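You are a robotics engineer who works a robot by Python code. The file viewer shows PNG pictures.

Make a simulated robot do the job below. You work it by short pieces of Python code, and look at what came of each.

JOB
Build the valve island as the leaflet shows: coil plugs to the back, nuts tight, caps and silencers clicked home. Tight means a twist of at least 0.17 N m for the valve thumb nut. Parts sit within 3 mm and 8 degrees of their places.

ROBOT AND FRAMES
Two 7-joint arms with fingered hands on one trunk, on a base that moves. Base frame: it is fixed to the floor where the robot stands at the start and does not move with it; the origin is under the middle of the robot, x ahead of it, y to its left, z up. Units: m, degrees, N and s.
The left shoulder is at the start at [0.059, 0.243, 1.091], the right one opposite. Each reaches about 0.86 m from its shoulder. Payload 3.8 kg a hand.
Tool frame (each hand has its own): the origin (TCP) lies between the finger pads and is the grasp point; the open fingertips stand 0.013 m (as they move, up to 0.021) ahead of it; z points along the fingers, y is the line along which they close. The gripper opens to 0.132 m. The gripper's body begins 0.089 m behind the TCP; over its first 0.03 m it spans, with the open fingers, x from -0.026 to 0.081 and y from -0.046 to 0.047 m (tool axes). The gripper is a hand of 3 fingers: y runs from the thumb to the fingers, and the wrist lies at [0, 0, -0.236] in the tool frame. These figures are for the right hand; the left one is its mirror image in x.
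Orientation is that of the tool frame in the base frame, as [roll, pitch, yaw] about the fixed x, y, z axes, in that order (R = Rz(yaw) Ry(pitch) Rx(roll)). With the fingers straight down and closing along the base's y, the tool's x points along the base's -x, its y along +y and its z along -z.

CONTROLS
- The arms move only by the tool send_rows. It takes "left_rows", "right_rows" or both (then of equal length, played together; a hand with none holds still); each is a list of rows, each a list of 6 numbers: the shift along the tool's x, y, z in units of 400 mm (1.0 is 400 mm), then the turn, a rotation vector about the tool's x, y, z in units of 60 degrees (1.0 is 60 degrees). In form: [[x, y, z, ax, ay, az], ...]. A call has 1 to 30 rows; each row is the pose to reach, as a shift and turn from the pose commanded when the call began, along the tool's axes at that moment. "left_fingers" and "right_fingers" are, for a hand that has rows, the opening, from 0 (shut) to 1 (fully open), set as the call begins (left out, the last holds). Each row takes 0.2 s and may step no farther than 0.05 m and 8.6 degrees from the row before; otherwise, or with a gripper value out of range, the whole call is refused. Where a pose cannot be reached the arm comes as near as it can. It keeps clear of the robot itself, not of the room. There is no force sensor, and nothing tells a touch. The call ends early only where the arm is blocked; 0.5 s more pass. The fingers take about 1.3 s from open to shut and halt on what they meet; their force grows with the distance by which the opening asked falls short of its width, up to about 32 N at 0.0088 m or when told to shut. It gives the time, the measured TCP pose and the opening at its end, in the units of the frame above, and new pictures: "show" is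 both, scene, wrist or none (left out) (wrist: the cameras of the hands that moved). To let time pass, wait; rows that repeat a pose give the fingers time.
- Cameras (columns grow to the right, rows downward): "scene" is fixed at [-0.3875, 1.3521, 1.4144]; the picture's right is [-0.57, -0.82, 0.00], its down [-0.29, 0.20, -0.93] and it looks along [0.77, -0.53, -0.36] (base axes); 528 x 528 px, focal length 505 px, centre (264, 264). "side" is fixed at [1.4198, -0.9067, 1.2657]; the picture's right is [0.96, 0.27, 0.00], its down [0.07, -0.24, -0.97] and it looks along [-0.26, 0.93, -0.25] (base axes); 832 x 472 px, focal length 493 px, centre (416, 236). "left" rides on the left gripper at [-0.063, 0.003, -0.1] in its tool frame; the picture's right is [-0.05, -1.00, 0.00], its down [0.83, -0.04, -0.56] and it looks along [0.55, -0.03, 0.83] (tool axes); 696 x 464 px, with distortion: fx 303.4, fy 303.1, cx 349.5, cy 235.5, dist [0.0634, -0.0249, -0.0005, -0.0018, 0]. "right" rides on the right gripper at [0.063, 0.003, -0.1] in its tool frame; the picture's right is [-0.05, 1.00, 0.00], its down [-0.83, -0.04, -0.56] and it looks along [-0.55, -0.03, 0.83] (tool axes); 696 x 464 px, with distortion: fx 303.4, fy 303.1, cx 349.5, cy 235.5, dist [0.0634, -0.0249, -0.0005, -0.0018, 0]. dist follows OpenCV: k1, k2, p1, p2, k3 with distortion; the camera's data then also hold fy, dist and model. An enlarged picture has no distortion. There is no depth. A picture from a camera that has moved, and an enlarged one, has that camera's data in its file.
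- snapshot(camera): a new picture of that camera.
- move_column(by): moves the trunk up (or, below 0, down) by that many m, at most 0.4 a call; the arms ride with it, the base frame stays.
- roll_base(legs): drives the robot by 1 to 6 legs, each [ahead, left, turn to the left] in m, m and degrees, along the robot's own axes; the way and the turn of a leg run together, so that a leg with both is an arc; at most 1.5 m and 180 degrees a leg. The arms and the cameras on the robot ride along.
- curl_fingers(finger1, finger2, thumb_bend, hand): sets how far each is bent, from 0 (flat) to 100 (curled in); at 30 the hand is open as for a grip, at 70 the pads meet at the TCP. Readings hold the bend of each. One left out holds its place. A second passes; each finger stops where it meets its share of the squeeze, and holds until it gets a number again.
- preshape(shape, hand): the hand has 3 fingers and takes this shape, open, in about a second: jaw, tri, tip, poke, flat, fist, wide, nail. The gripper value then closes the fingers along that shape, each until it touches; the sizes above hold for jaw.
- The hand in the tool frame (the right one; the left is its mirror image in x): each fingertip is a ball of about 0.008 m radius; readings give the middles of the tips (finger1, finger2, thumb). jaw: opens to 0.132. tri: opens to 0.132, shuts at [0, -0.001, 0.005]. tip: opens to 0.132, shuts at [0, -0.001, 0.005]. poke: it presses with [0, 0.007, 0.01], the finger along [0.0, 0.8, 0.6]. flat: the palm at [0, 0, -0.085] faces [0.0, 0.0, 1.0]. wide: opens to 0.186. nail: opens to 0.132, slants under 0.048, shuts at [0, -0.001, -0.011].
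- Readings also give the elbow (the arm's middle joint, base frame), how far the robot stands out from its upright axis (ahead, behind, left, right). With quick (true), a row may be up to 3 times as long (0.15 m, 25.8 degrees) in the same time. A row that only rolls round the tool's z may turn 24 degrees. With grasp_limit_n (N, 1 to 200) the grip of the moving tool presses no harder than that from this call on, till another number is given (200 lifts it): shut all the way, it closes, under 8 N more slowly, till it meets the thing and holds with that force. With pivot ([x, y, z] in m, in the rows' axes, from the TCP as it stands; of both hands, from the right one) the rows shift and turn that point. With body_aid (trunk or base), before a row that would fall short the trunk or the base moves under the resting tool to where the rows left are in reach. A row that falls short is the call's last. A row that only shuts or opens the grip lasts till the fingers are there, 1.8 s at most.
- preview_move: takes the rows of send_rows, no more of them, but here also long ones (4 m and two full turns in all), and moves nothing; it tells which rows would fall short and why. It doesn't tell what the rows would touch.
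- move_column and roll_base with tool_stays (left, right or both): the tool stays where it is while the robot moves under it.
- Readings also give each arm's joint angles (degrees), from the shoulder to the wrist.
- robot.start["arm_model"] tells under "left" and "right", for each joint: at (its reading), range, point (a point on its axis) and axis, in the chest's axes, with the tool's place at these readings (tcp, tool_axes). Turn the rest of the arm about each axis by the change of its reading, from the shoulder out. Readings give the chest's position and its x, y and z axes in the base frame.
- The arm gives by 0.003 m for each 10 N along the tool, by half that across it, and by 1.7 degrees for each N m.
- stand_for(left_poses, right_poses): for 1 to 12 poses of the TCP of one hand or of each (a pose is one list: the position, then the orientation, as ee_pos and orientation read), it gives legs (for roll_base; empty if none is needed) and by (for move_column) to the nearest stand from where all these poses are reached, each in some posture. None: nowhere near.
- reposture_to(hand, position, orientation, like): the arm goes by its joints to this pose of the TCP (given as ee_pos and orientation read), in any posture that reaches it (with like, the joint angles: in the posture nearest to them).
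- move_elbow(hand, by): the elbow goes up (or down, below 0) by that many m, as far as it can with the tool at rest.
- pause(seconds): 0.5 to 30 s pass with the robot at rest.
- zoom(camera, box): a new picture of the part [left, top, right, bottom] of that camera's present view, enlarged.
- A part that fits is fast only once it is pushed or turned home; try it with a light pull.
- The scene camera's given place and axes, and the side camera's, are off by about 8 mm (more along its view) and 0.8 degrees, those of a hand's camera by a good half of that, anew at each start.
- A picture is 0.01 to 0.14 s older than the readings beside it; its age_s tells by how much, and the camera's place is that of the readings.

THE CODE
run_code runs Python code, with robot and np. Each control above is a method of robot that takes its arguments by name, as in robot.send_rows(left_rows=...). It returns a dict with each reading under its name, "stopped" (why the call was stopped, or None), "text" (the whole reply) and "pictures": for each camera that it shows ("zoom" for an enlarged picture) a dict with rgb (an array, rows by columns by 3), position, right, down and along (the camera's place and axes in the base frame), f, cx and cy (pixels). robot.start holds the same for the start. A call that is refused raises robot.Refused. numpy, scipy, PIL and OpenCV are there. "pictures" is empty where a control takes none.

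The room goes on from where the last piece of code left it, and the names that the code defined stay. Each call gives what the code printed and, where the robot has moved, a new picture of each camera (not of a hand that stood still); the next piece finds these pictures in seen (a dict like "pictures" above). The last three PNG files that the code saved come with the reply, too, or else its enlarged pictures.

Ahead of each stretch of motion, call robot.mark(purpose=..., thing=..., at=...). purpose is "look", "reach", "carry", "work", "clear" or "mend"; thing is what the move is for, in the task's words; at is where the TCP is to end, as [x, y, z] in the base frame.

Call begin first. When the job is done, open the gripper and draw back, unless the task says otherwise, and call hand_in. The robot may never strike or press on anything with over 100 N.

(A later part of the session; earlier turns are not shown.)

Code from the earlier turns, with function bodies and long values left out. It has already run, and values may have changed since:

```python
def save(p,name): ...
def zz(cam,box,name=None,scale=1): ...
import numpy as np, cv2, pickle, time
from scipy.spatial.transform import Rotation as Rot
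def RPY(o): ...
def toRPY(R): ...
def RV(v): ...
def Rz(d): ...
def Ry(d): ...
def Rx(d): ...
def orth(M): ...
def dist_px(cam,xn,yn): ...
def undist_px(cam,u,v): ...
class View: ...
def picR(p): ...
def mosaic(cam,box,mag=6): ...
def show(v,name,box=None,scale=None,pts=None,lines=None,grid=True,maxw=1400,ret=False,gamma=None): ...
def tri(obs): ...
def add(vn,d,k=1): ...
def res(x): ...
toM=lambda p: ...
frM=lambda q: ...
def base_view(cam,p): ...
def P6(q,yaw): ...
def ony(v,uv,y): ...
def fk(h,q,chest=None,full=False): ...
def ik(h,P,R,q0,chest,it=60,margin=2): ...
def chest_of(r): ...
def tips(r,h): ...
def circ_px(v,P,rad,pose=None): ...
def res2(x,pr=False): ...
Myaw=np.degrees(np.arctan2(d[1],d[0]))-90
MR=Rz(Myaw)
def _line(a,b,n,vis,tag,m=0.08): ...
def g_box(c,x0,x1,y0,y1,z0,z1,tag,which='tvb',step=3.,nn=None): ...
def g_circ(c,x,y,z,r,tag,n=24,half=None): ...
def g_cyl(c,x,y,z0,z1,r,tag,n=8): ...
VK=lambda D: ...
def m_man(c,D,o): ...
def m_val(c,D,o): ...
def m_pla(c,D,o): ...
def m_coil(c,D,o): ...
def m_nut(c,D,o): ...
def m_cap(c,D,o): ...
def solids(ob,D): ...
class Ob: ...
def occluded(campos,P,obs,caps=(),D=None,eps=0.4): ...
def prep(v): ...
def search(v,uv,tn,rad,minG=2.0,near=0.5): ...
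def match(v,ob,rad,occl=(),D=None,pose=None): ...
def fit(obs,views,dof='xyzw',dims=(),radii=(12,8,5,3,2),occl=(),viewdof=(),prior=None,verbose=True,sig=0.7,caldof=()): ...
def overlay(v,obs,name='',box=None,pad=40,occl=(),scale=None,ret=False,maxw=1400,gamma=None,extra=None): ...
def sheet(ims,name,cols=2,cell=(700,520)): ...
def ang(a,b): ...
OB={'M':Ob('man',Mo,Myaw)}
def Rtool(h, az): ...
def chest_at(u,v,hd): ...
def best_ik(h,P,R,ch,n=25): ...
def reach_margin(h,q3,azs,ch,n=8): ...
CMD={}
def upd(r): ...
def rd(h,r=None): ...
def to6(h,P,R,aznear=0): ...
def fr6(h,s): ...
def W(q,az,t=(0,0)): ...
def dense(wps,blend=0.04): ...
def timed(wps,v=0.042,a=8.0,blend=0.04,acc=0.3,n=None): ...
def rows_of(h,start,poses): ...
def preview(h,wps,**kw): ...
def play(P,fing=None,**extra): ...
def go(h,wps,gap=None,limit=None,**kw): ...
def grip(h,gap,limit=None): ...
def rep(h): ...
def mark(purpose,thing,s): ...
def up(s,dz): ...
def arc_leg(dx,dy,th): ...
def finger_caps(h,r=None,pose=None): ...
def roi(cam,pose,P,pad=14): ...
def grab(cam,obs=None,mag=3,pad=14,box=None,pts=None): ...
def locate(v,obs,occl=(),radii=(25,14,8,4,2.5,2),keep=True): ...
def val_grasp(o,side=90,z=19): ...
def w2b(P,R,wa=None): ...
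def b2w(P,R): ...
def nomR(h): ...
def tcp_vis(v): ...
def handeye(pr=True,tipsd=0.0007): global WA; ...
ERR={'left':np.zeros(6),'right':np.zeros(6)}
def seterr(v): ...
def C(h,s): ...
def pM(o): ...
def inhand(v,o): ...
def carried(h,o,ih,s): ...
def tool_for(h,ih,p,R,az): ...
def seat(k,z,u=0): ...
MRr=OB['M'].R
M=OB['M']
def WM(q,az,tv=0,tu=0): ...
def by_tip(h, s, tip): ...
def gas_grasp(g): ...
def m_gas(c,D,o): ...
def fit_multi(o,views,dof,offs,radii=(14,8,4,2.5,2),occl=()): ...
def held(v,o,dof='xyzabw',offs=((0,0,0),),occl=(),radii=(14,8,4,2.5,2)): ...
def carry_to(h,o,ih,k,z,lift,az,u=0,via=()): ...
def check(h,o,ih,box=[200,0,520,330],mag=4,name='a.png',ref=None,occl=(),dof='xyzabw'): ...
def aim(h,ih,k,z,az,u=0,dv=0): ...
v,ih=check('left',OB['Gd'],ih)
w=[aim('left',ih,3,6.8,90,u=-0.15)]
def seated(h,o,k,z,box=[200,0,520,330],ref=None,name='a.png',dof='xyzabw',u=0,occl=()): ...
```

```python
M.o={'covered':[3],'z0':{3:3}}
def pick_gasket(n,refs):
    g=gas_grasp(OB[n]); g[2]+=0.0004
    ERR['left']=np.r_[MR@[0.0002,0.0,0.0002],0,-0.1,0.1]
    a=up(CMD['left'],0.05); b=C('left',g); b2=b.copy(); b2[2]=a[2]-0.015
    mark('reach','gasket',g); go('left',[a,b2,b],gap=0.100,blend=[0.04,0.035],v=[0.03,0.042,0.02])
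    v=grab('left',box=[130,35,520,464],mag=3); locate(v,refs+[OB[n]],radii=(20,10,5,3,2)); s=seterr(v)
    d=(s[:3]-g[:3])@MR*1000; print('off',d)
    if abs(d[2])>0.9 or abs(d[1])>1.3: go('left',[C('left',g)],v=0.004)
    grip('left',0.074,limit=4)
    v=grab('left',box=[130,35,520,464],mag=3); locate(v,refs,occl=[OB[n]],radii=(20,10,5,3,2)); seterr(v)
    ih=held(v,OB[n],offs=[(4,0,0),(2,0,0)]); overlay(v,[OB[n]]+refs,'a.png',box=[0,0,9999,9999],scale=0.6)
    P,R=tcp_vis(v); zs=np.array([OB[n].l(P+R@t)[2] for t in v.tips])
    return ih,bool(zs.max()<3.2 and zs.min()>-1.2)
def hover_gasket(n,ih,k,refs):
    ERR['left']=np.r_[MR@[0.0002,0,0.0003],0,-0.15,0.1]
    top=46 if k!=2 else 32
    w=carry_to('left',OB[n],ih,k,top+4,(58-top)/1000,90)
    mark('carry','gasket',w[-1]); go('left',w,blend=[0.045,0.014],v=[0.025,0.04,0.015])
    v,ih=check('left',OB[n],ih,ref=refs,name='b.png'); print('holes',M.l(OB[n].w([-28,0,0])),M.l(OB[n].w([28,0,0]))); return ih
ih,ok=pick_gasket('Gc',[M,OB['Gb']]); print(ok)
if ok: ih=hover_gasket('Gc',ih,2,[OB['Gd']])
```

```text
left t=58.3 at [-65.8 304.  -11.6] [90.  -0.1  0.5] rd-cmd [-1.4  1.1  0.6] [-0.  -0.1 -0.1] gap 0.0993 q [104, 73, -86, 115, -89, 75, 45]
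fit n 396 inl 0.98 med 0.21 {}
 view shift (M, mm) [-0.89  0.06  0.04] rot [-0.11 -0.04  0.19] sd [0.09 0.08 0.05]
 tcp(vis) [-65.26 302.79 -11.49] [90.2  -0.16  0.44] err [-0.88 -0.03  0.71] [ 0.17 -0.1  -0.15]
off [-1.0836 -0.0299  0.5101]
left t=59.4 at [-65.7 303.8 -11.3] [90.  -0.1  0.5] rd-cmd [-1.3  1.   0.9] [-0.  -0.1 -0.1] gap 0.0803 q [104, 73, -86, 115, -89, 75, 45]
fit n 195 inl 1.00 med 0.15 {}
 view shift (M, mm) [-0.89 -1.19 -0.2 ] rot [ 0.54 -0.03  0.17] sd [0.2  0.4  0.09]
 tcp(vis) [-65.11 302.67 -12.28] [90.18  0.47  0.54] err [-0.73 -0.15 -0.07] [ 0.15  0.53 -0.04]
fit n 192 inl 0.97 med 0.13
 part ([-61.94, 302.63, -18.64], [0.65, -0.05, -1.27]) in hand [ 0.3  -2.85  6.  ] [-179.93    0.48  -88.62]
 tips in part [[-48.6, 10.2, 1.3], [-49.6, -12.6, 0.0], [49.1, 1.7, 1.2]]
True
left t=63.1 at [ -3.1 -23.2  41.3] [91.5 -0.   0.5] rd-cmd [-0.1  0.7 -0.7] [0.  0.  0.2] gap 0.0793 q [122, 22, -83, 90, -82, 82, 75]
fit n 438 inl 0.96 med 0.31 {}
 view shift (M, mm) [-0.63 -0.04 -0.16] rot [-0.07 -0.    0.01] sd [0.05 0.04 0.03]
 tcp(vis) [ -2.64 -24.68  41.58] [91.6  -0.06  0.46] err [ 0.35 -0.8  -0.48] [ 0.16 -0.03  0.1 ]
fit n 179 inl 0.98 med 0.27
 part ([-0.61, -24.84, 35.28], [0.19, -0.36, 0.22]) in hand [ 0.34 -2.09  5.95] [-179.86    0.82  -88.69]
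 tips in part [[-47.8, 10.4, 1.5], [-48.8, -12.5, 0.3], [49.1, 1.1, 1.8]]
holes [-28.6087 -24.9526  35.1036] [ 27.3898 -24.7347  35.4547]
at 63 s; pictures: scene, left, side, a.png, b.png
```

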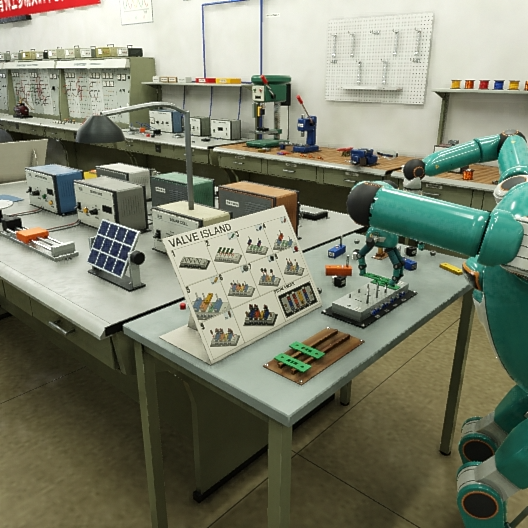

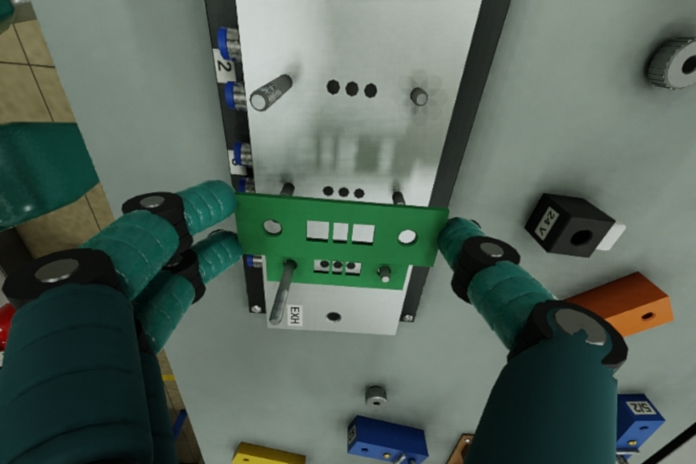

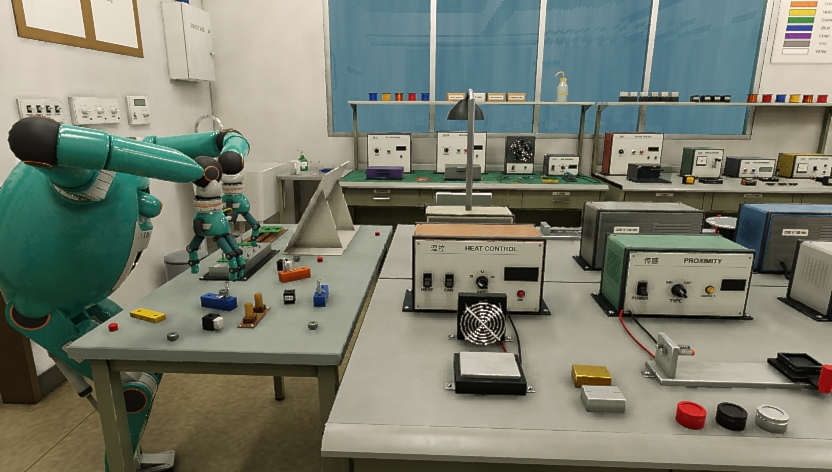

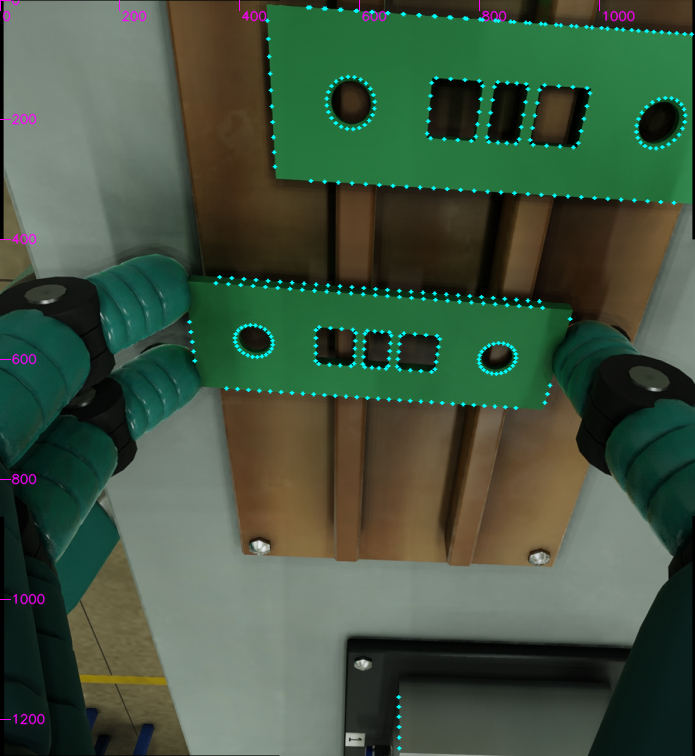

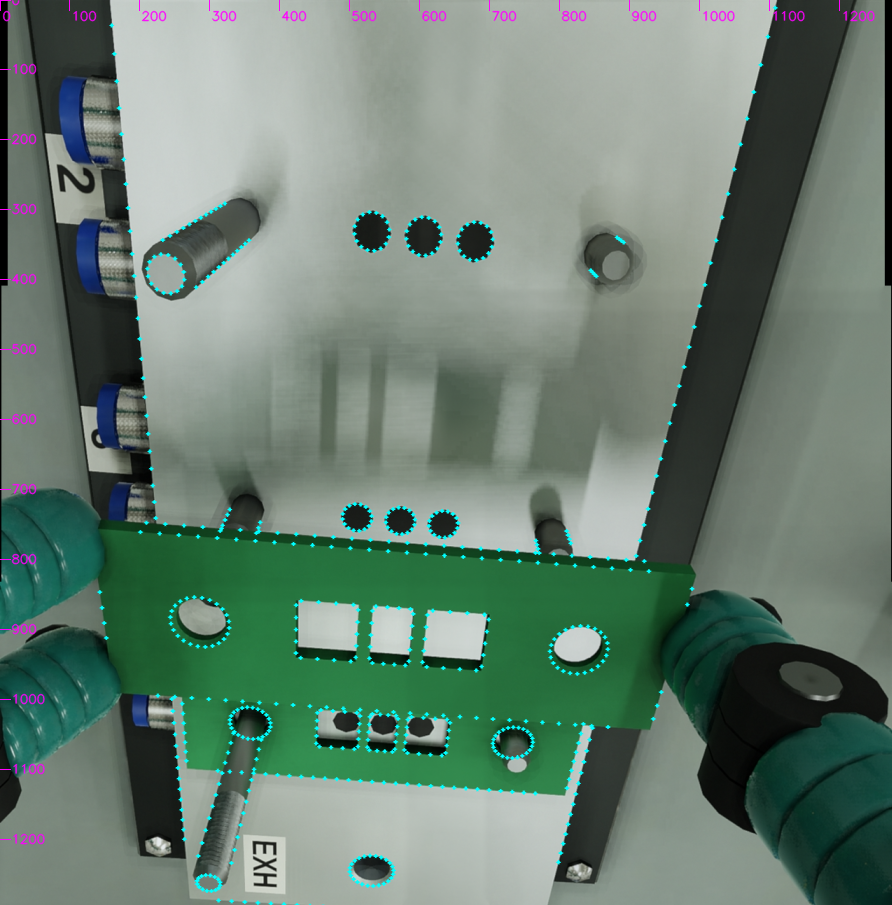

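```python
def shrink(h,mean,k=0.65): ERR[h]=k*ERR[h]+(1-k)*np.r_[MR@np.array(mean[:3])/1000,mean[3:]]
def lower_gasket(n,ih,k,refs):
    top=46 if k!=2 else 32
    shrink('left',[0,0,0.2,0.1,-0.1,0.1])
    w=[aim('left',ih,k,top+2,90),aim('left',ih,k,top-4,90),aim('left',ih,k,7.0,90)]
    mark('carry','gasket',w[-1]); go('left',w,blend=0.001,v=[0.002,0.004,0.008])
    v,ih2=check('left',OB[n],ih,ref=refs,mag=3)
    q=pM(OB[n]); good=abs(q[0][2]-7)<2 and abs(q[1][1])<2.5 and abs(q[1][0])<4
    if good:
        mark('clear','gasket',w[-1]); grip('left',0.100)
        seated('left',OB[n],k,0,ref=refs)
        M.o['covered'].append(k); M.o['z0'][k]=3
    return good
print(lower_gasket('Gc',ih,2,[OB['Gd']]))
```

```text
left t=65.0 at [ -2.7 -24.2  14. ] [91.2 -0.3  0.7] rd-cmd [-0.5 -0.9  0.5] [-0.1  0.  -0. ] gap 0.0793 q [119, 21, -85, 90, -84, 80, 75]
fit n 401 inl 0.98 med 0.23 {}
 view shift (M, mm) [-0.14 -0.97 -0.71] rot [-0.07  0.08  0.1 ] sd [0.04 0.03 0.03]
 tcp(vis) [ -2.3  -23.48  14.  ] [91.29 -0.26  0.63] err [-0.08 -0.2   0.44] [ 0.05  0.01 -0.03]
fit n 188 inl 0.96 med 0.17
 part ([-0.28, -23.6, 7.79], [0.04, -0.1, -0.1]) in hand [ 0.27 -2.1   5.84] [-179.85    0.78  -88.68]
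 tips in part [[-47.8, 10.3, 1.4], [-48.8, -12.6, 0.1], [49.1, 1.0, 1.8]]
left t=66.4 at [ -2.8 -24.1  13.9] [91.4 -0.4  0.6] rd-cmd [-0.6 -0.8  0.4] [ 0.1 -0.1 -0. ] gap 0.0998 q [119, 21, -85, 90, -84, 80, 75]
fit n 433 inl 0.96 med 0.22 {}
 view shift (M, mm) [-0.12 -0.99 -0.73] rot [-0.08  0.08  0.1 ] sd [0.03 0.02 0.02]
 tcp(vis) [ -2.34 -23.42  14.  ] [91.31 -0.28  0.63] err [-0.12 -0.13  0.44] [ 0.06 -0.01 -0.03]
fit n 201 inl 0.98 med 0.15
seated ([-0.09, -24.08, -0.2], [0.11, 0.02, 0.42])
True
at 66 s; pictures: scene, left, side, a.png
```

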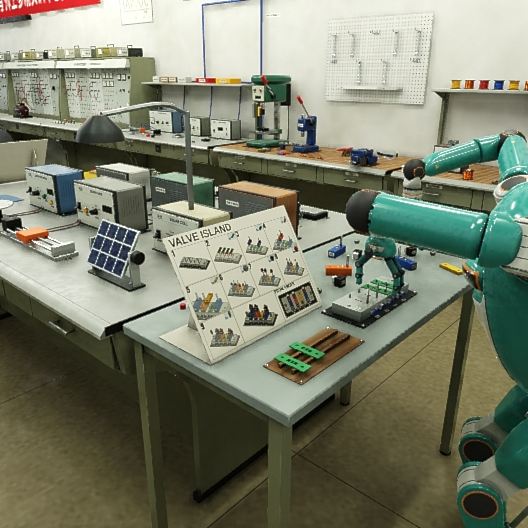

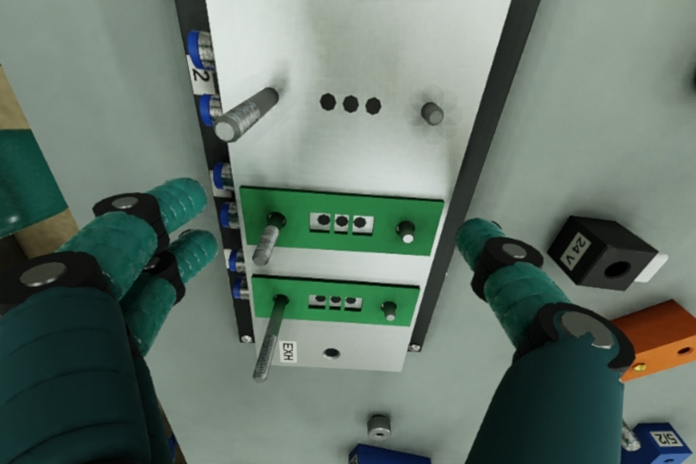

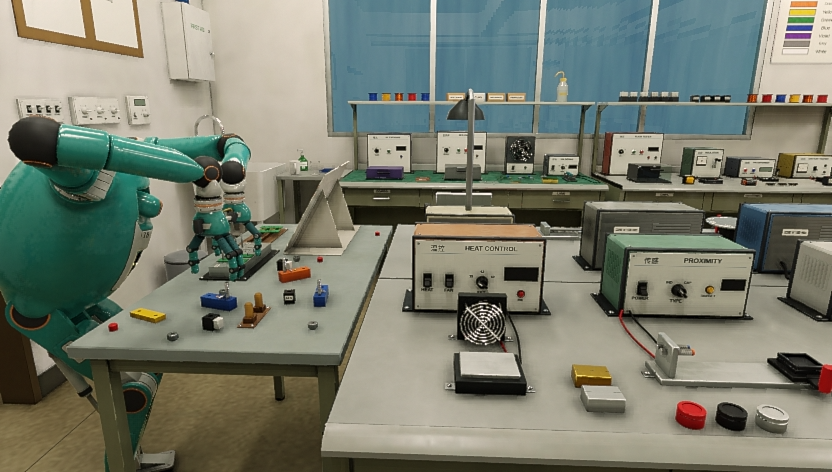

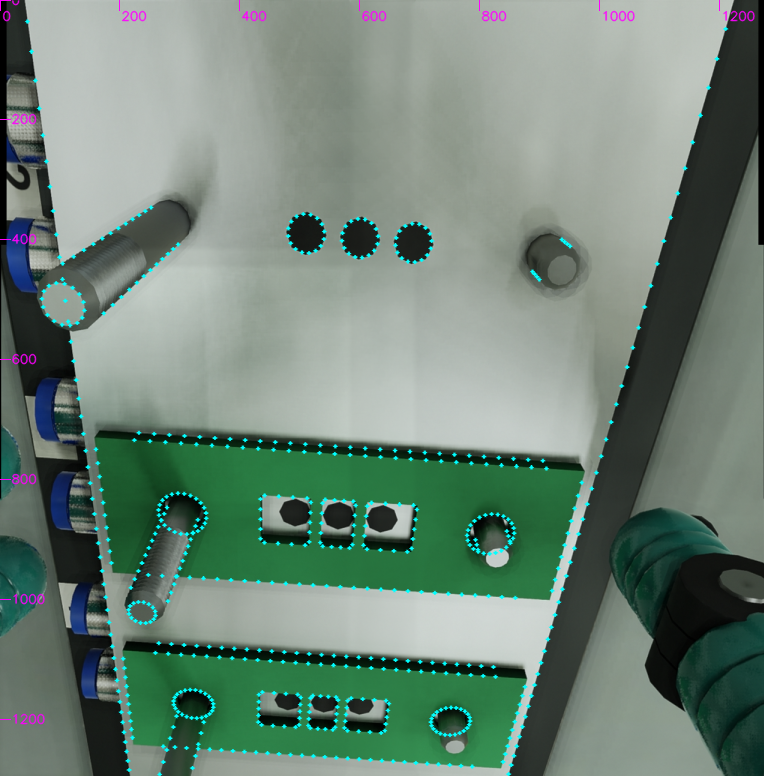

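```python
def same_pose(v,v0):
    p,R=v0.pose(); p0,R0=v.pose(d=np.zeros(6)); v.d=np.r_[Rot.from_matrix(R@R0.T).as_rotvec(),p-p0]
def pick_gasket(n,refs):
    g=gas_grasp(OB[n]); g[2]+=0.0003
    ERR['left']=np.r_[MR@[-0.0002,0.0,0.0003],0.1,-0.1,0.0]
    a=up(CMD['left'],0.05); b=C('left',g); b2=b.copy(); b2[2]=a[2]-0.015
    mark('reach','gasket',g); go('left',[a,b2,b],gap=0.100,blend=[0.04,0.035],v=[0.03,0.042,0.02])
    def look():
        v=grab('left',box=[130,35,520,464],mag=3); locate(v,refs+[OB[n]],radii=(20,10,5,3,2)); s=seterr(v)
        d=(s[:3]-g[:3])@MR*1000; print('off',d); return v,d
    v0,d=look()
    if abs(d[2])>0.9 or abs(d[1])>1.3: go('left',[C('left',g)],v=0.004); v0,d=look()
    grip('left',0.074,limit=4)
    v=grab('left',[OB[n]],mag=4,pad=30); same_pose(v,v0)
    ih=held(v,OB[n],offs=[(4,0,0),(2,0,0)]); overlay(v,[OB[n]],'a.png',box=[0,0,9999,9999],scale=0.5)
    P,R=tcp_vis(v); zs=np.array([OB[n].l(P+R@t)[2] for t in v.tips])
    return ih,bool(zs.max()<3.2 and zs.min()>-1.2)
ih,ok=pick_gasket('Gb',[M,OB['Ga']]); print(ok)
if ok: ih=hover_gasket('Gb',ih,1,[OB['Gd'],OB['Gc']])
```

```text
left t=70.2 at [-41.  355.3 -12.9] [90.2 -0.2  0.8] rd-cmd [ 0.3  1.2 -0.4] [ 0.2 -0.1  0.1] gap 0.0998 q [104, 74, -87, 105, -86, 74, 34]
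fit n 317 inl 0.98 med 0.20 {}
 view shift (M, mm) [-0.11 -0.58  0.46] rot [-0.07  0.23 -0.04] sd [0.08 0.07 0.05]
 tcp(vis) [-41.18 354.14 -12.93] [90.21 -0.3   0.88] err [ 0.09  0.03 -0.49] [ 0.19 -0.24  0.2 ]
off [ 0.2934  0.0267 -0.787 ]
left t=71.3 at [-41.  355.2 -12.9] [90.2 -0.3  0.7] rd-cmd [ 0.3  1.1 -0.4] [ 0.2 -0.2 -0. ] gap 0.0785 q [104, 74, -87, 105, -86, 74, 34]
fit n 196 inl 0.98 med 0.14
 part ([-37.69, 354.61, -18.01], [-0.01, 0.84, 0.75]) in hand [-0.32 -3.14  4.69] [-179.93    0.09  -90.61]
 tips in part [[-48.8, 12.4, -0.4], [-48.1, -13.1, -0.0], [49.3, -1.3, 0.6]]
True
left t=74.8 at [-3.2 26.4 54.2] [89.3  0.  -0.2] rd-cmd [ 0.1  2.8 -0.5] [-0.2 -0.  -0.2] gap 0.0768 q [120, 30, -83, 96, -82, 82, 71]
fit n 526 inl 0.98 med 0.27 {}
 view shift (M, mm) [-1.39  0.01 -0.15] rot [0.02 0.08 0.04] sd [0.06 0.03 0.04]
 tcp(vis) [-3.22 25.23 53.58] [89.4  -0.05 -0.15] err [ 0.16  1.62 -1.16] [-0.05 -0.11 -0.12]
fit n 185 inl 0.97 med 0.29
 part ([0.48, 25.67, 48.52], [0.37, -0.39, 0.15]) in hand [-0.38 -3.64  4.72] [-179.55    0.26  -90.81]
 tips in part [[-48.6, 11.9, -0.3], [-48.6, -13.0, 0.2], [48.8, -1.6, 0.5]]
holes [-27.5191  25.5944  48.3305] [28.4794 25.7428 48.7123]
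at 75 s; pictures: scene, left, side, a.png, b.png
```

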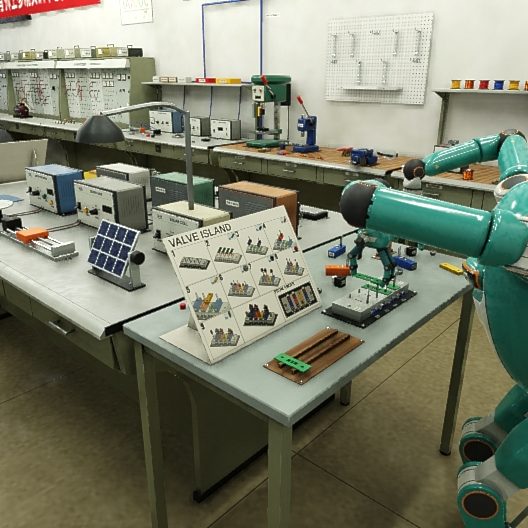

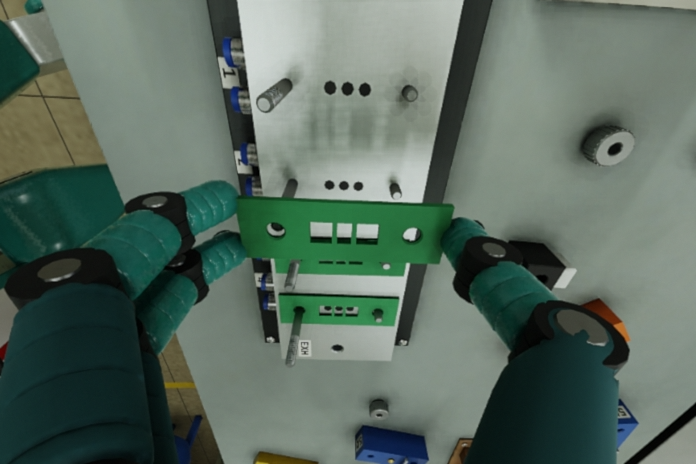

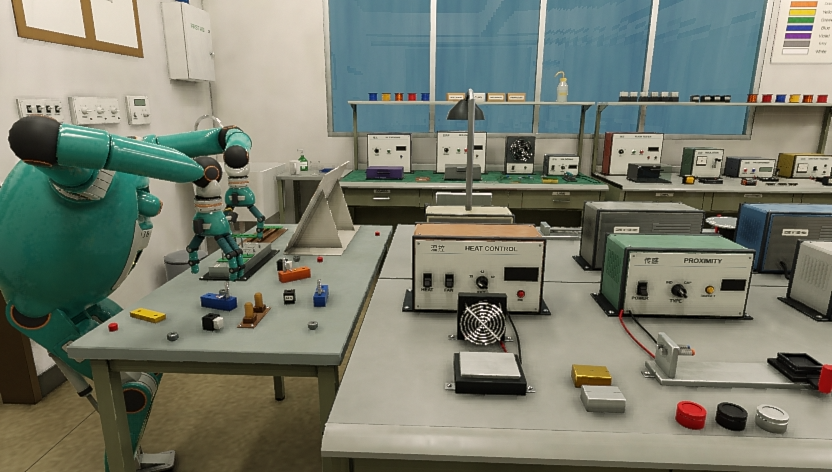

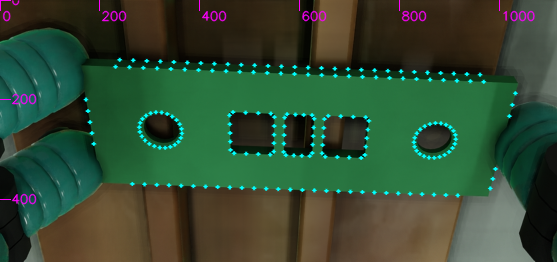

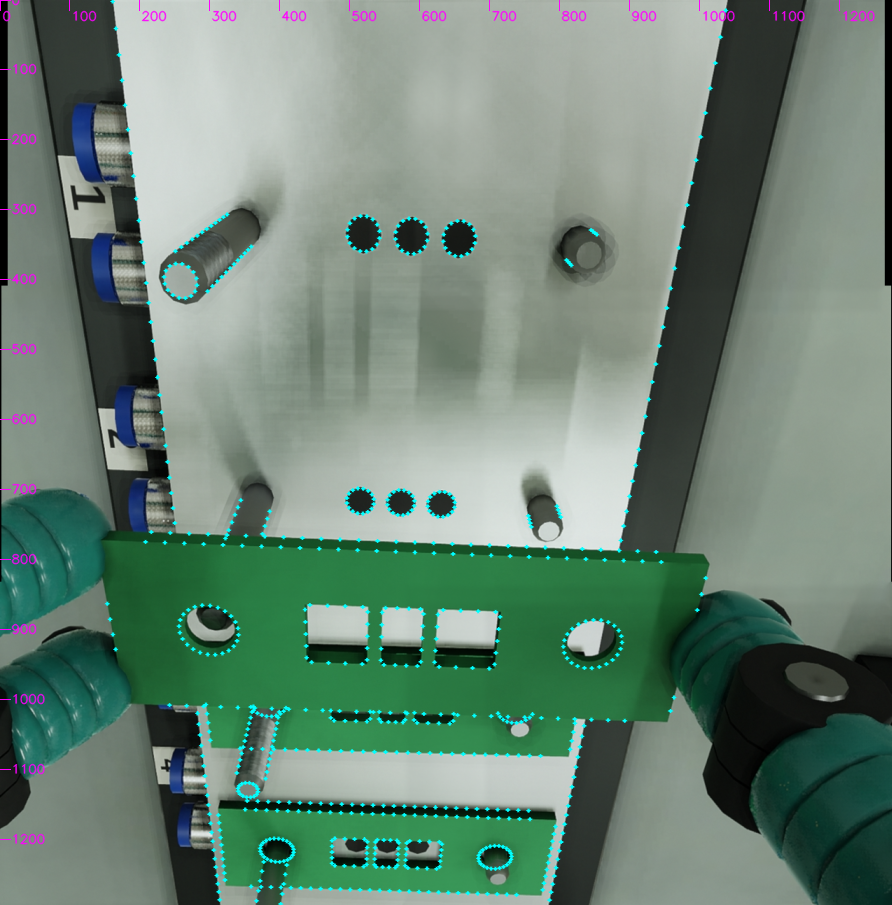

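```python
w=[aim('left',ih,1,47.5,90)]
mark('carry','gasket',w[-1]); go('left',w,v=0.002)
v,ih=check('left',OB['Gb'],ih,ref=[OB['Gd'],OB['Gc']],name='b.png',mag=3); print('holes',M.l(OB['Gb'].w([-28,0,0])),M.l(OB['Gb'].w([28,0,0])))
```

```text
left t=75.6 at [-4.2 23.7 54.1] [89.5 -0.4  0. ] rd-cmd [-0.3  1.7  0.4] [ 0.2 -0.  -0.3] gap 0.0768 q [120, 30, -83, 96, -82, 82, 71]
fit n 564 inl 0.97 med 0.22 {}
 view shift (M, mm) [-1.15 -1.08  0.23] rot [-0.02 -0.01  0.06] sd [0.07 0.04 0.05]
 tcp(vis) [-3.42 23.16 53.35] [89.41 -0.48  0.09] err [ 0.41  1.18 -0.39] [ 0.1  -0.1  -0.18]
fit n 190 inl 0.94 med 0.28
 part ([0.26, 23.55, 48.27], [-0.17, -0.02, 0.12]) in hand [-0.35 -3.66  4.72] [-179.72    0.22  -90.78]
 tips in part [[-48.6, 11.9, -0.3], [-48.6, -13.0, 0.2], [48.8, -1.5, 0.5]]
holes [-27.735   23.4913  48.2623] [28.2649 23.607  48.2862]
at 76 s; pictures: scene, side, b.png
```

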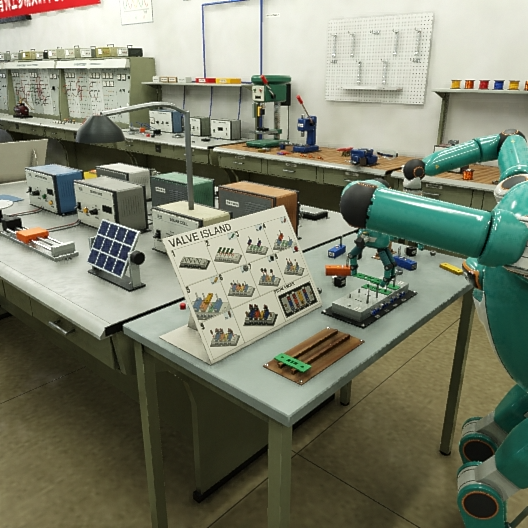

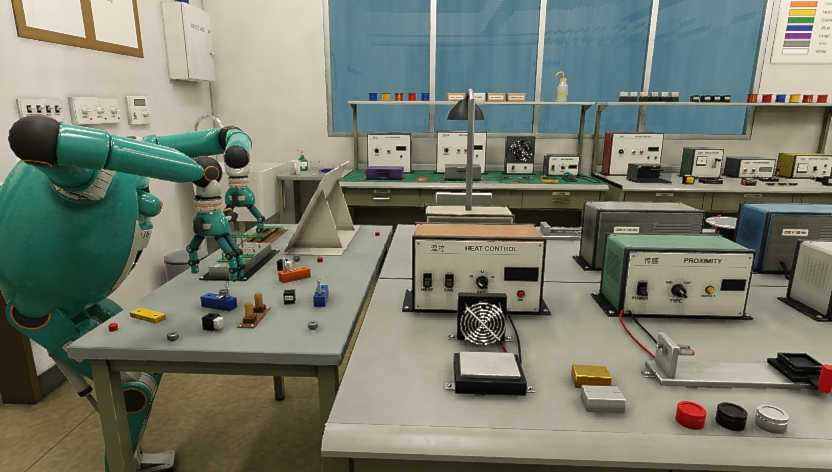

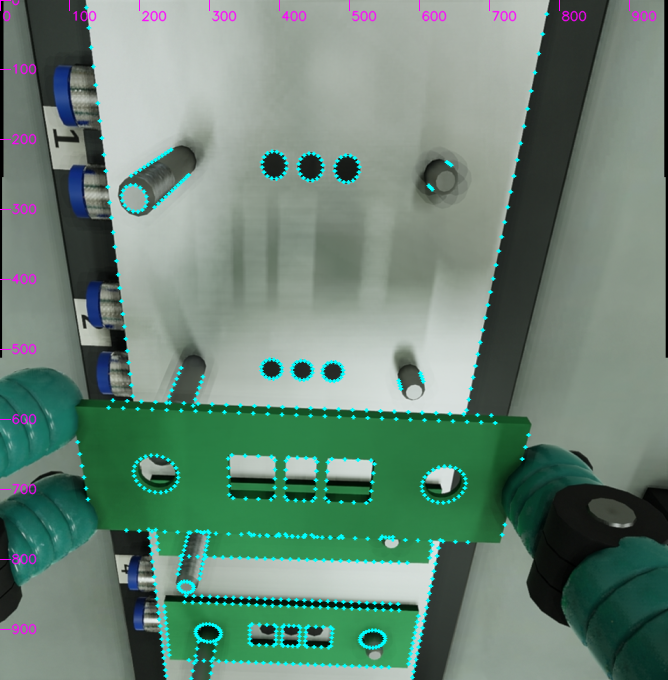

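```python
ok=lower_gasket('Gb',ih,1,[OB['Gd'],OB['Gc']]); print(ok)
if ok and abs(pM(OB['Gb'])[0][2])<0.8:
    ih,ok=pick_gasket('Ga',[M]); print(ok)
    if ok: ih=hover_gasket('Ga',ih,0,[OB['Gd'],OB['Gc'],OB['Gb']])
```

```text
left t=77.9 at [-4.1 23.  11.5] [89.4 -0.4  0. ] rd-cmd [-0.2  0.1 -0.7] [ 0.2 -0.2 -0.2] gap 0.0767 q [117, 28, -85, 96, -86, 79, 71]
fit n 403 inl 0.97 med 0.27 {}
 view shift (M, mm) [ 0.03 -0.78  0.77] rot [-0.03  0.03  0.05] sd [0.04 0.03 0.03]
 tcp(vis) [-3.49 22.85 12.36] [89.39 -0.47  0.13] err [0.46 0.01 0.1 ] [ 0.21 -0.24 -0.1 ]
fit n 189 inl 0.99 med 0.14
 part ([0.21, 23.41, 7.37], [0.19, 0.01, 0.11]) in hand [-0.52 -3.67  4.63] [-179.39    0.22  -90.78]
 tips in part [[-48.6, 11.7, -0.4], [-48.7, -13.2, 0.2], [48.8, -1.7, 0.5]]
left t=79.3 at [-4.1 23.  11.8] [89.5 -0.4  0. ] rd-cmd [-0.2  0.1 -0.4] [ 0.3 -0.2 -0.2] gap 0.0998 q [117, 28, -85, 96, -86, 79, 71]
fit n 433 inl 0.88 med 0.22 {}
 view shift (M, mm) [-0.06 -0.77  0.66] rot [-0.03  0.04  0.05] sd [0.03 0.02 0.02]
 tcp(vis) [-3.56 22.86 12.46] [89.4  -0.47  0.12] err [0.38 0.02 0.2 ] [ 0.21 -0.24 -0.11]
fit n 194 inl 0.97 med 0.15
seated ([-0.07, 23.95, -0.2], [0.13, 0.05, 0.89])
True
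left t=83.0 at [-51.7 418.8 -12.8] [89.8  0.2  0.7] rd-cmd [-1.4  1.1 -0.3] [-0.1  0.2 -0. ] gap 0.0998 q [102, 80, -87, 100, -85, 74, 22]
fit n 203 inl 0.96 med 0.12 {}
 view shift (M, mm) [ 1.12 -2.17 -0.49] rot [ 0.12  0.08 -0.07] sd [0.23 0.18 0.14]
 tcp(vis) [-50.88 417.66 -13.01] [89.75  0.13  0.72] err [-0.64 -0.02 -0.5 ] [-0.11  0.19  0.04]
off [-0.4396 -0.0175 -0.8046]
left t=84.3 at [-51.7 419.  -12.9] [89.8  0.2  0.7] rd-cmd [-1.5  1.3 -0.4] [-0.1  0.2 -0. ] gap 0.0822 q [102, 80, -87, 100, -85, 74, 22]
fit n 194 inl 0.98 med 0.13
 part ([-48.74, 417.74, -18.01], [-0.34, 0.39, 0.05]) in hand [ 0.1  -1.7   4.63] [179.37   0.28 -90.37]
 tips in part [[-49.8, 12.4, -1.2], [-51.1, -11.7, -0.3], [50.6, -0.3, 0.3]]
True
left t=87.8 at [-3.1 73.5 55.7] [89.9  0.4  0.1] rd-cmd [-1.1  1.6  1. ] [ 0.2 -0.3 -0.2] gap 0.0805 q [119, 37, -83, 100, -82, 82, 68]
fit n 505 inl 0.96 med 0.27 {}
 view shift (M, mm) [-0.62 -0.29 -0.54] rot [-0.03 -0.01  0.08] sd [0.07 0.06 0.05]
 tcp(vis) [-2.72 72.95 55.67] [89.94  0.46  0.12] err [-0.75  1.    0.98] [ 0.24 -0.24 -0.19]
fit n 187 inl 0.96 med 0.26
 part ([-1.7, 73.0, 50.73], [0.42, -0.46, 0.32]) in hand [ 0.1  -0.93  4.59] [179.94   0.47 -90.46]
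 tips in part [[-49.0, 12.5, -1.2], [-48.6, -10.9, 0.2], [48.9, -0.1, -0.6]]
holes [-29.6949  72.8442  50.5029] [26.3024 73.1614 50.9542]
at 88 s; pictures: scene, left, side, a.png, b.png
```

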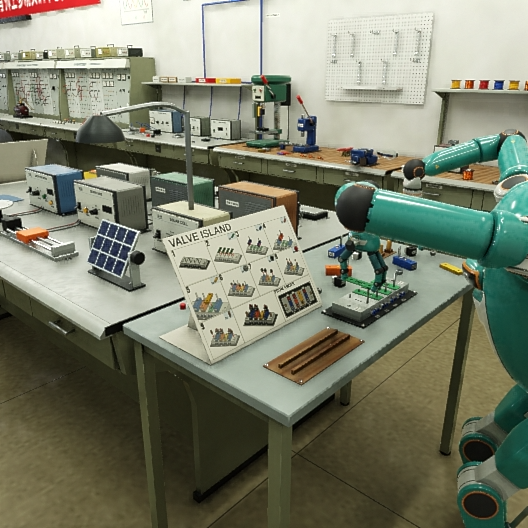

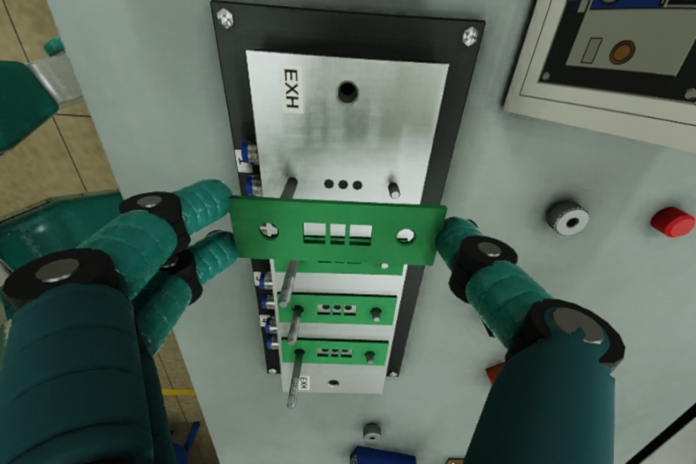

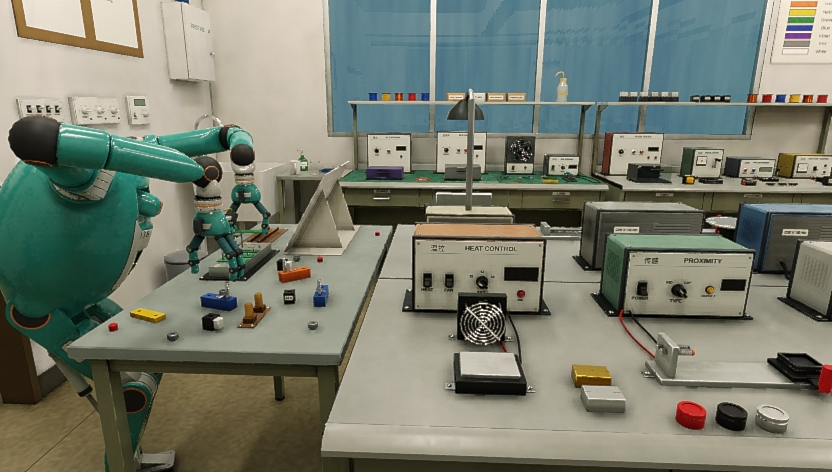

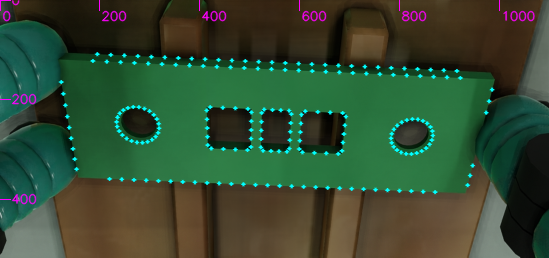

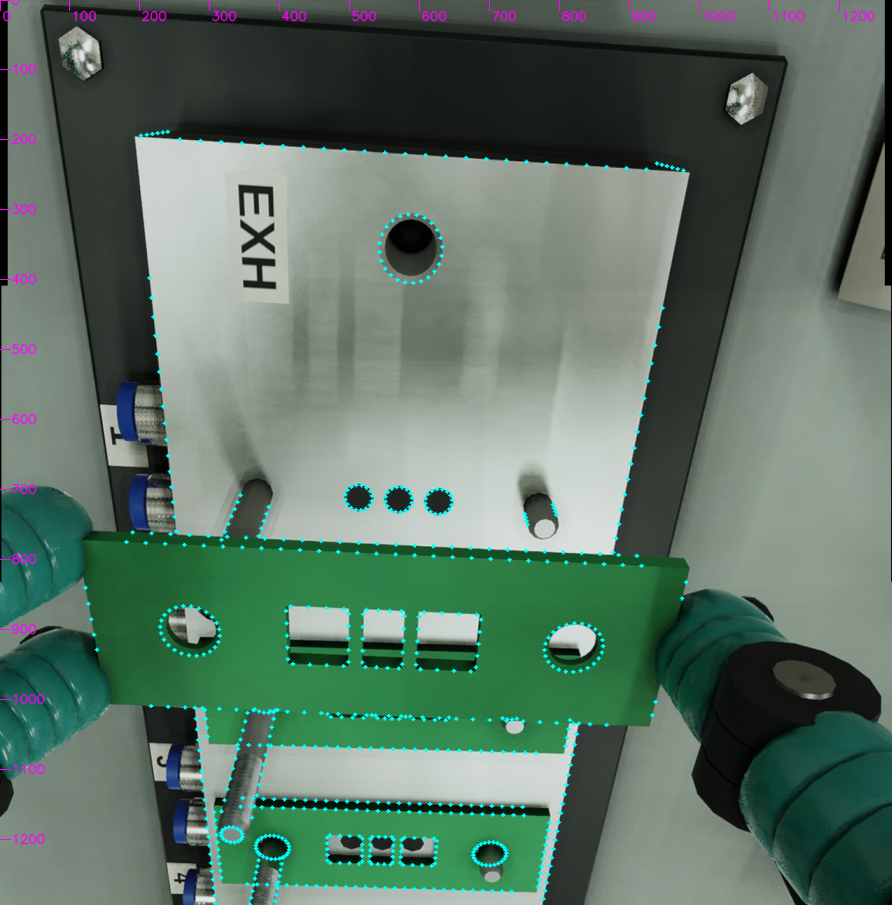

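```python
ok=lower_gasket('Ga',ih,0,[OB['Gd'],OB['Gc'],OB['Gb']]); print(ok)
ax=Rz(M.yaw+115)[:2,:2]@np.array([0,1.0])   # tilt axis: wrist leans away from the manifold
park=np.r_[M.w([-120,310,80]),115+M.yaw-Myaw,20*ax]
P,R=fr6('left',park); print('fingers along',R[:,2]@MRr)
w=[up(CMD['left'],0.065),park]
preview('left',w)
```

```text
left t=90.3 at [-0.9 71.1 10.7] [89.4  0.1  0.3] rd-cmd [-0.4 -0.3 -0.5] [-0.  -0.  -0.2] gap 0.0805 q [115, 35, -86, 99, -86, 79, 67]
fit n 343 inl 0.95 med 0.30 {}
 view shift (M, mm) [ 0.   -1.34  0.17] rot [-0.04  0.04  0.08] sd [0.06 0.05 0.04]
 tcp(vis) [-0.65 71.07 12.01] [89.45  0.09  0.34] err [-0.15 -0.27  0.77] [ 0.04 -0.05 -0.22]
fit n 188 inl 0.98 med 0.14
 part ([0.26, 71.33, 7.2], [0.38, -0.28, 0.02]) in hand [-0.14 -0.85  4.46] [-179.79    0.59  -90.63]
 tips in part [[-48.9, 12.4, -1.3], [-48.6, -11.0, 0.2], [48.9, -0.5, -0.8]]
left t=91.7 at [-0.8 70.9 10.9] [89.4  0.1  0.3] rd-cmd [-0.3 -0.5 -0.3] [-0.  -0.  -0.2] gap 0.098 q [115, 35, -86, 99, -86, 79, 67]
fit n 375 inl 0.94 med 0.26 {}
 view shift (M, mm) [-0.   -1.38 -0.39] rot [-0.03  0.08  0.09] sd [0.05 0.04 0.03]
 tcp(vis) [-0.66 70.91 11.64] [89.44  0.09  0.38] err [-0.16 -0.43  0.4 ] [ 0.03 -0.05 -0.18]
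fit n 195 inl 0.97 med 0.14
seated ([-0.01, 71.66, -0.26], [0.14, 0.05, 0.24])
True
fingers along [ 0.1445 -0.31   -0.9397]
left 11 every row is in reach
left fingertips at the last pose, as now bent (base frame): [[0.281, 0.6, 0.907], [0.295, 0.583, 0.915], [0.38, 0.663, 0.912]]
at 92 s; pictures: scene, left, side, a.png
```

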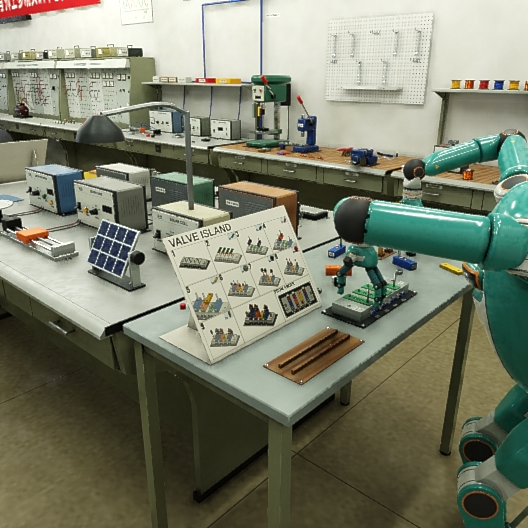

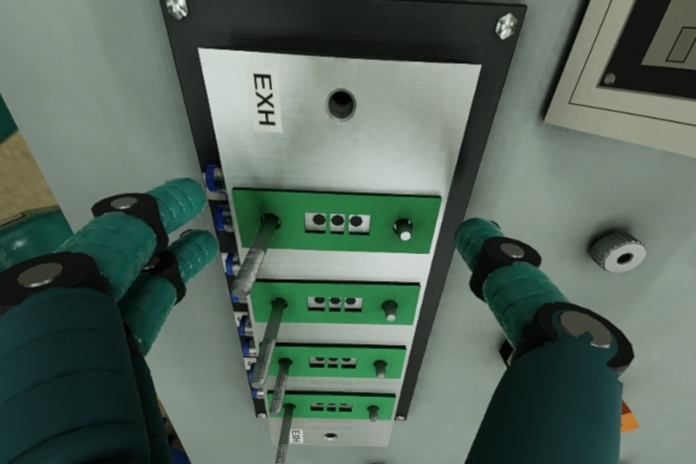

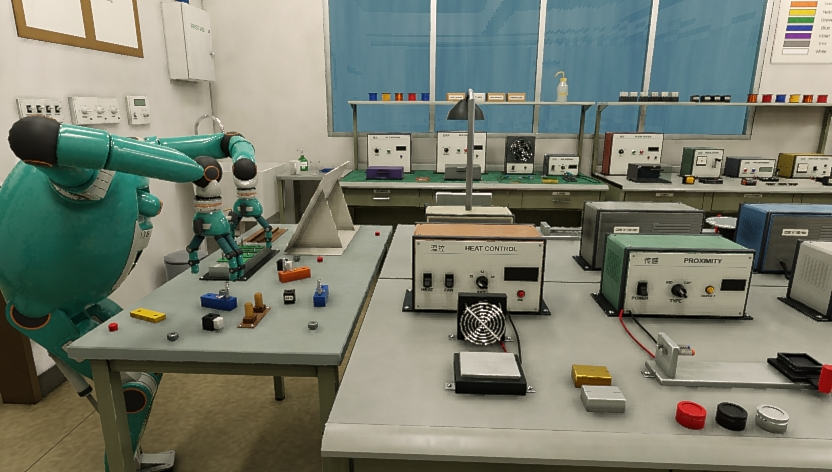

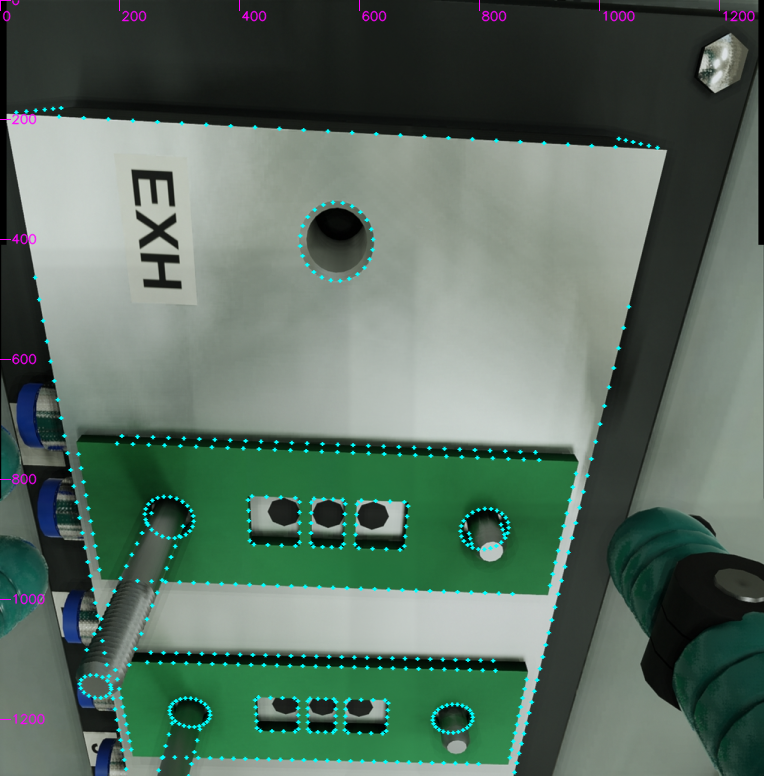

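```python
GS=[OB['G'+g] for g in 'abcd']
handeye(pr=False)
v=grab('right',box=[200,0,500,370],mag=3); locate(v,[OB[n] for n in('BA','Y','CA','NA','NB','KA')],radii=(14,8,4,2.5,2)); seterr(v); shrink('right',[0,0.5,-0.2,0,0,0])
g=val_grasp(OB['BA'])
mark('reach','blue valve',g)
play({'left':timed([CMD['left']]+w,blend=0.05),'right':timed([CMD['right'],C('right',g)],v=0.02)}); rep('left'); rep('right')
v0=grab('right',box=[140,60,560,464],mag=3); locate(v0,[OB[n] for n in('BA','Y','CA','NB','KA')],radii=(14,8,4,2.5,2)); s=seterr(v0); print((s-g)[:3]@MR*1000)
grip('right',0.070,limit=12)
v=grab('right',[OB['BA']],mag=4,pad=30); same_pose(v,v0)
ih=held(v,OB['BA'],offs=[(-4,0,0),(-2,0,0),(0,0,0)]); overlay(v,[OB['BA']],'a.png',box=[0,0,9999,9999],scale=0.7)
```

```text
left [ 0.5995  0.4881 -0.1856] [ -67.1127   -1.5047 -102.2758] sd [0.22 0.36 0.55]
right [0.0772 0.2184 0.0725] [ 59.279    7.291  -96.9209] sd [0.31 0.39 0.57]
WA [0.0291 0.0137 0.0012] [ 0.2527  0.2149 -0.2188] sd [0.21 0.22 0.61]
fit n 589 inl 0.89 med 0.23 {}
 view shift (M, mm) [-1.06 -1.6  -0.7 ] rot [ 0.02 -0.05  0.05] sd [0.05 0.05 0.06]
 tcp(vis) [  70.2  -331.55   56.25] [72.74  0.07  0.05] err [-1.53  1.03  0.6 ] [-0.1   0.07  0.05]
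left t=94.4 at [-120.8  310.7   80.6] [114.9 -15.7 -12.3] rd-cmd [-0.4  1.   0.3] [-0.2  0.1  0. ] gap 0.0981 q [98, 98, -74, 126, -68, 65, 53]
right t=94.4 at [  72.5 -334.4  -15.8] [72.8  0.   0.1] rd-cmd [-0.3 -0.8 -0.9] [-0.1  0.1  0.1] gap 0.1033 q [81, 110, -79, 121, -85, 63, -112]
fit n 339 inl 0.90 med 0.24 {}
 view shift (M, mm) [-0.11 -0.06 -0.09] rot [0.01 0.03 0.01] sd [0.03 0.02 0.04]
 tcp(vis) [  72.06 -334.38  -14.96] [72.73  0.1   0.08] err [-0.72 -0.8  -0.06] [-0.18  0.15  0.11]
[ 0.2766 -1.6376 -0.3765]
right t=95.7 at [  72.4 -334.3  -16. ] [72.8  0.   0.1] rd-cmd [-0.4 -0.7 -1.1] [-0.1  0.1  0.1] gap 0.0782 q [81, 110, -79, 121, -85, 63, -112]
fit n 118 inl 0.81 med 0.38
 part ([70.35, -332.51, -33.96], [0.01, -1.13, -16.73]) in hand [ 1.33 -1.79 18.66] [179.92   1.21  89.4 ]
 tips in part [[48.0, 10.1, 12.8], [48.0, -14.3, 12.9], [-47.8, -1.8, 14.4]]
at 96 s; pictures: scene, right, left, side, a.png
```

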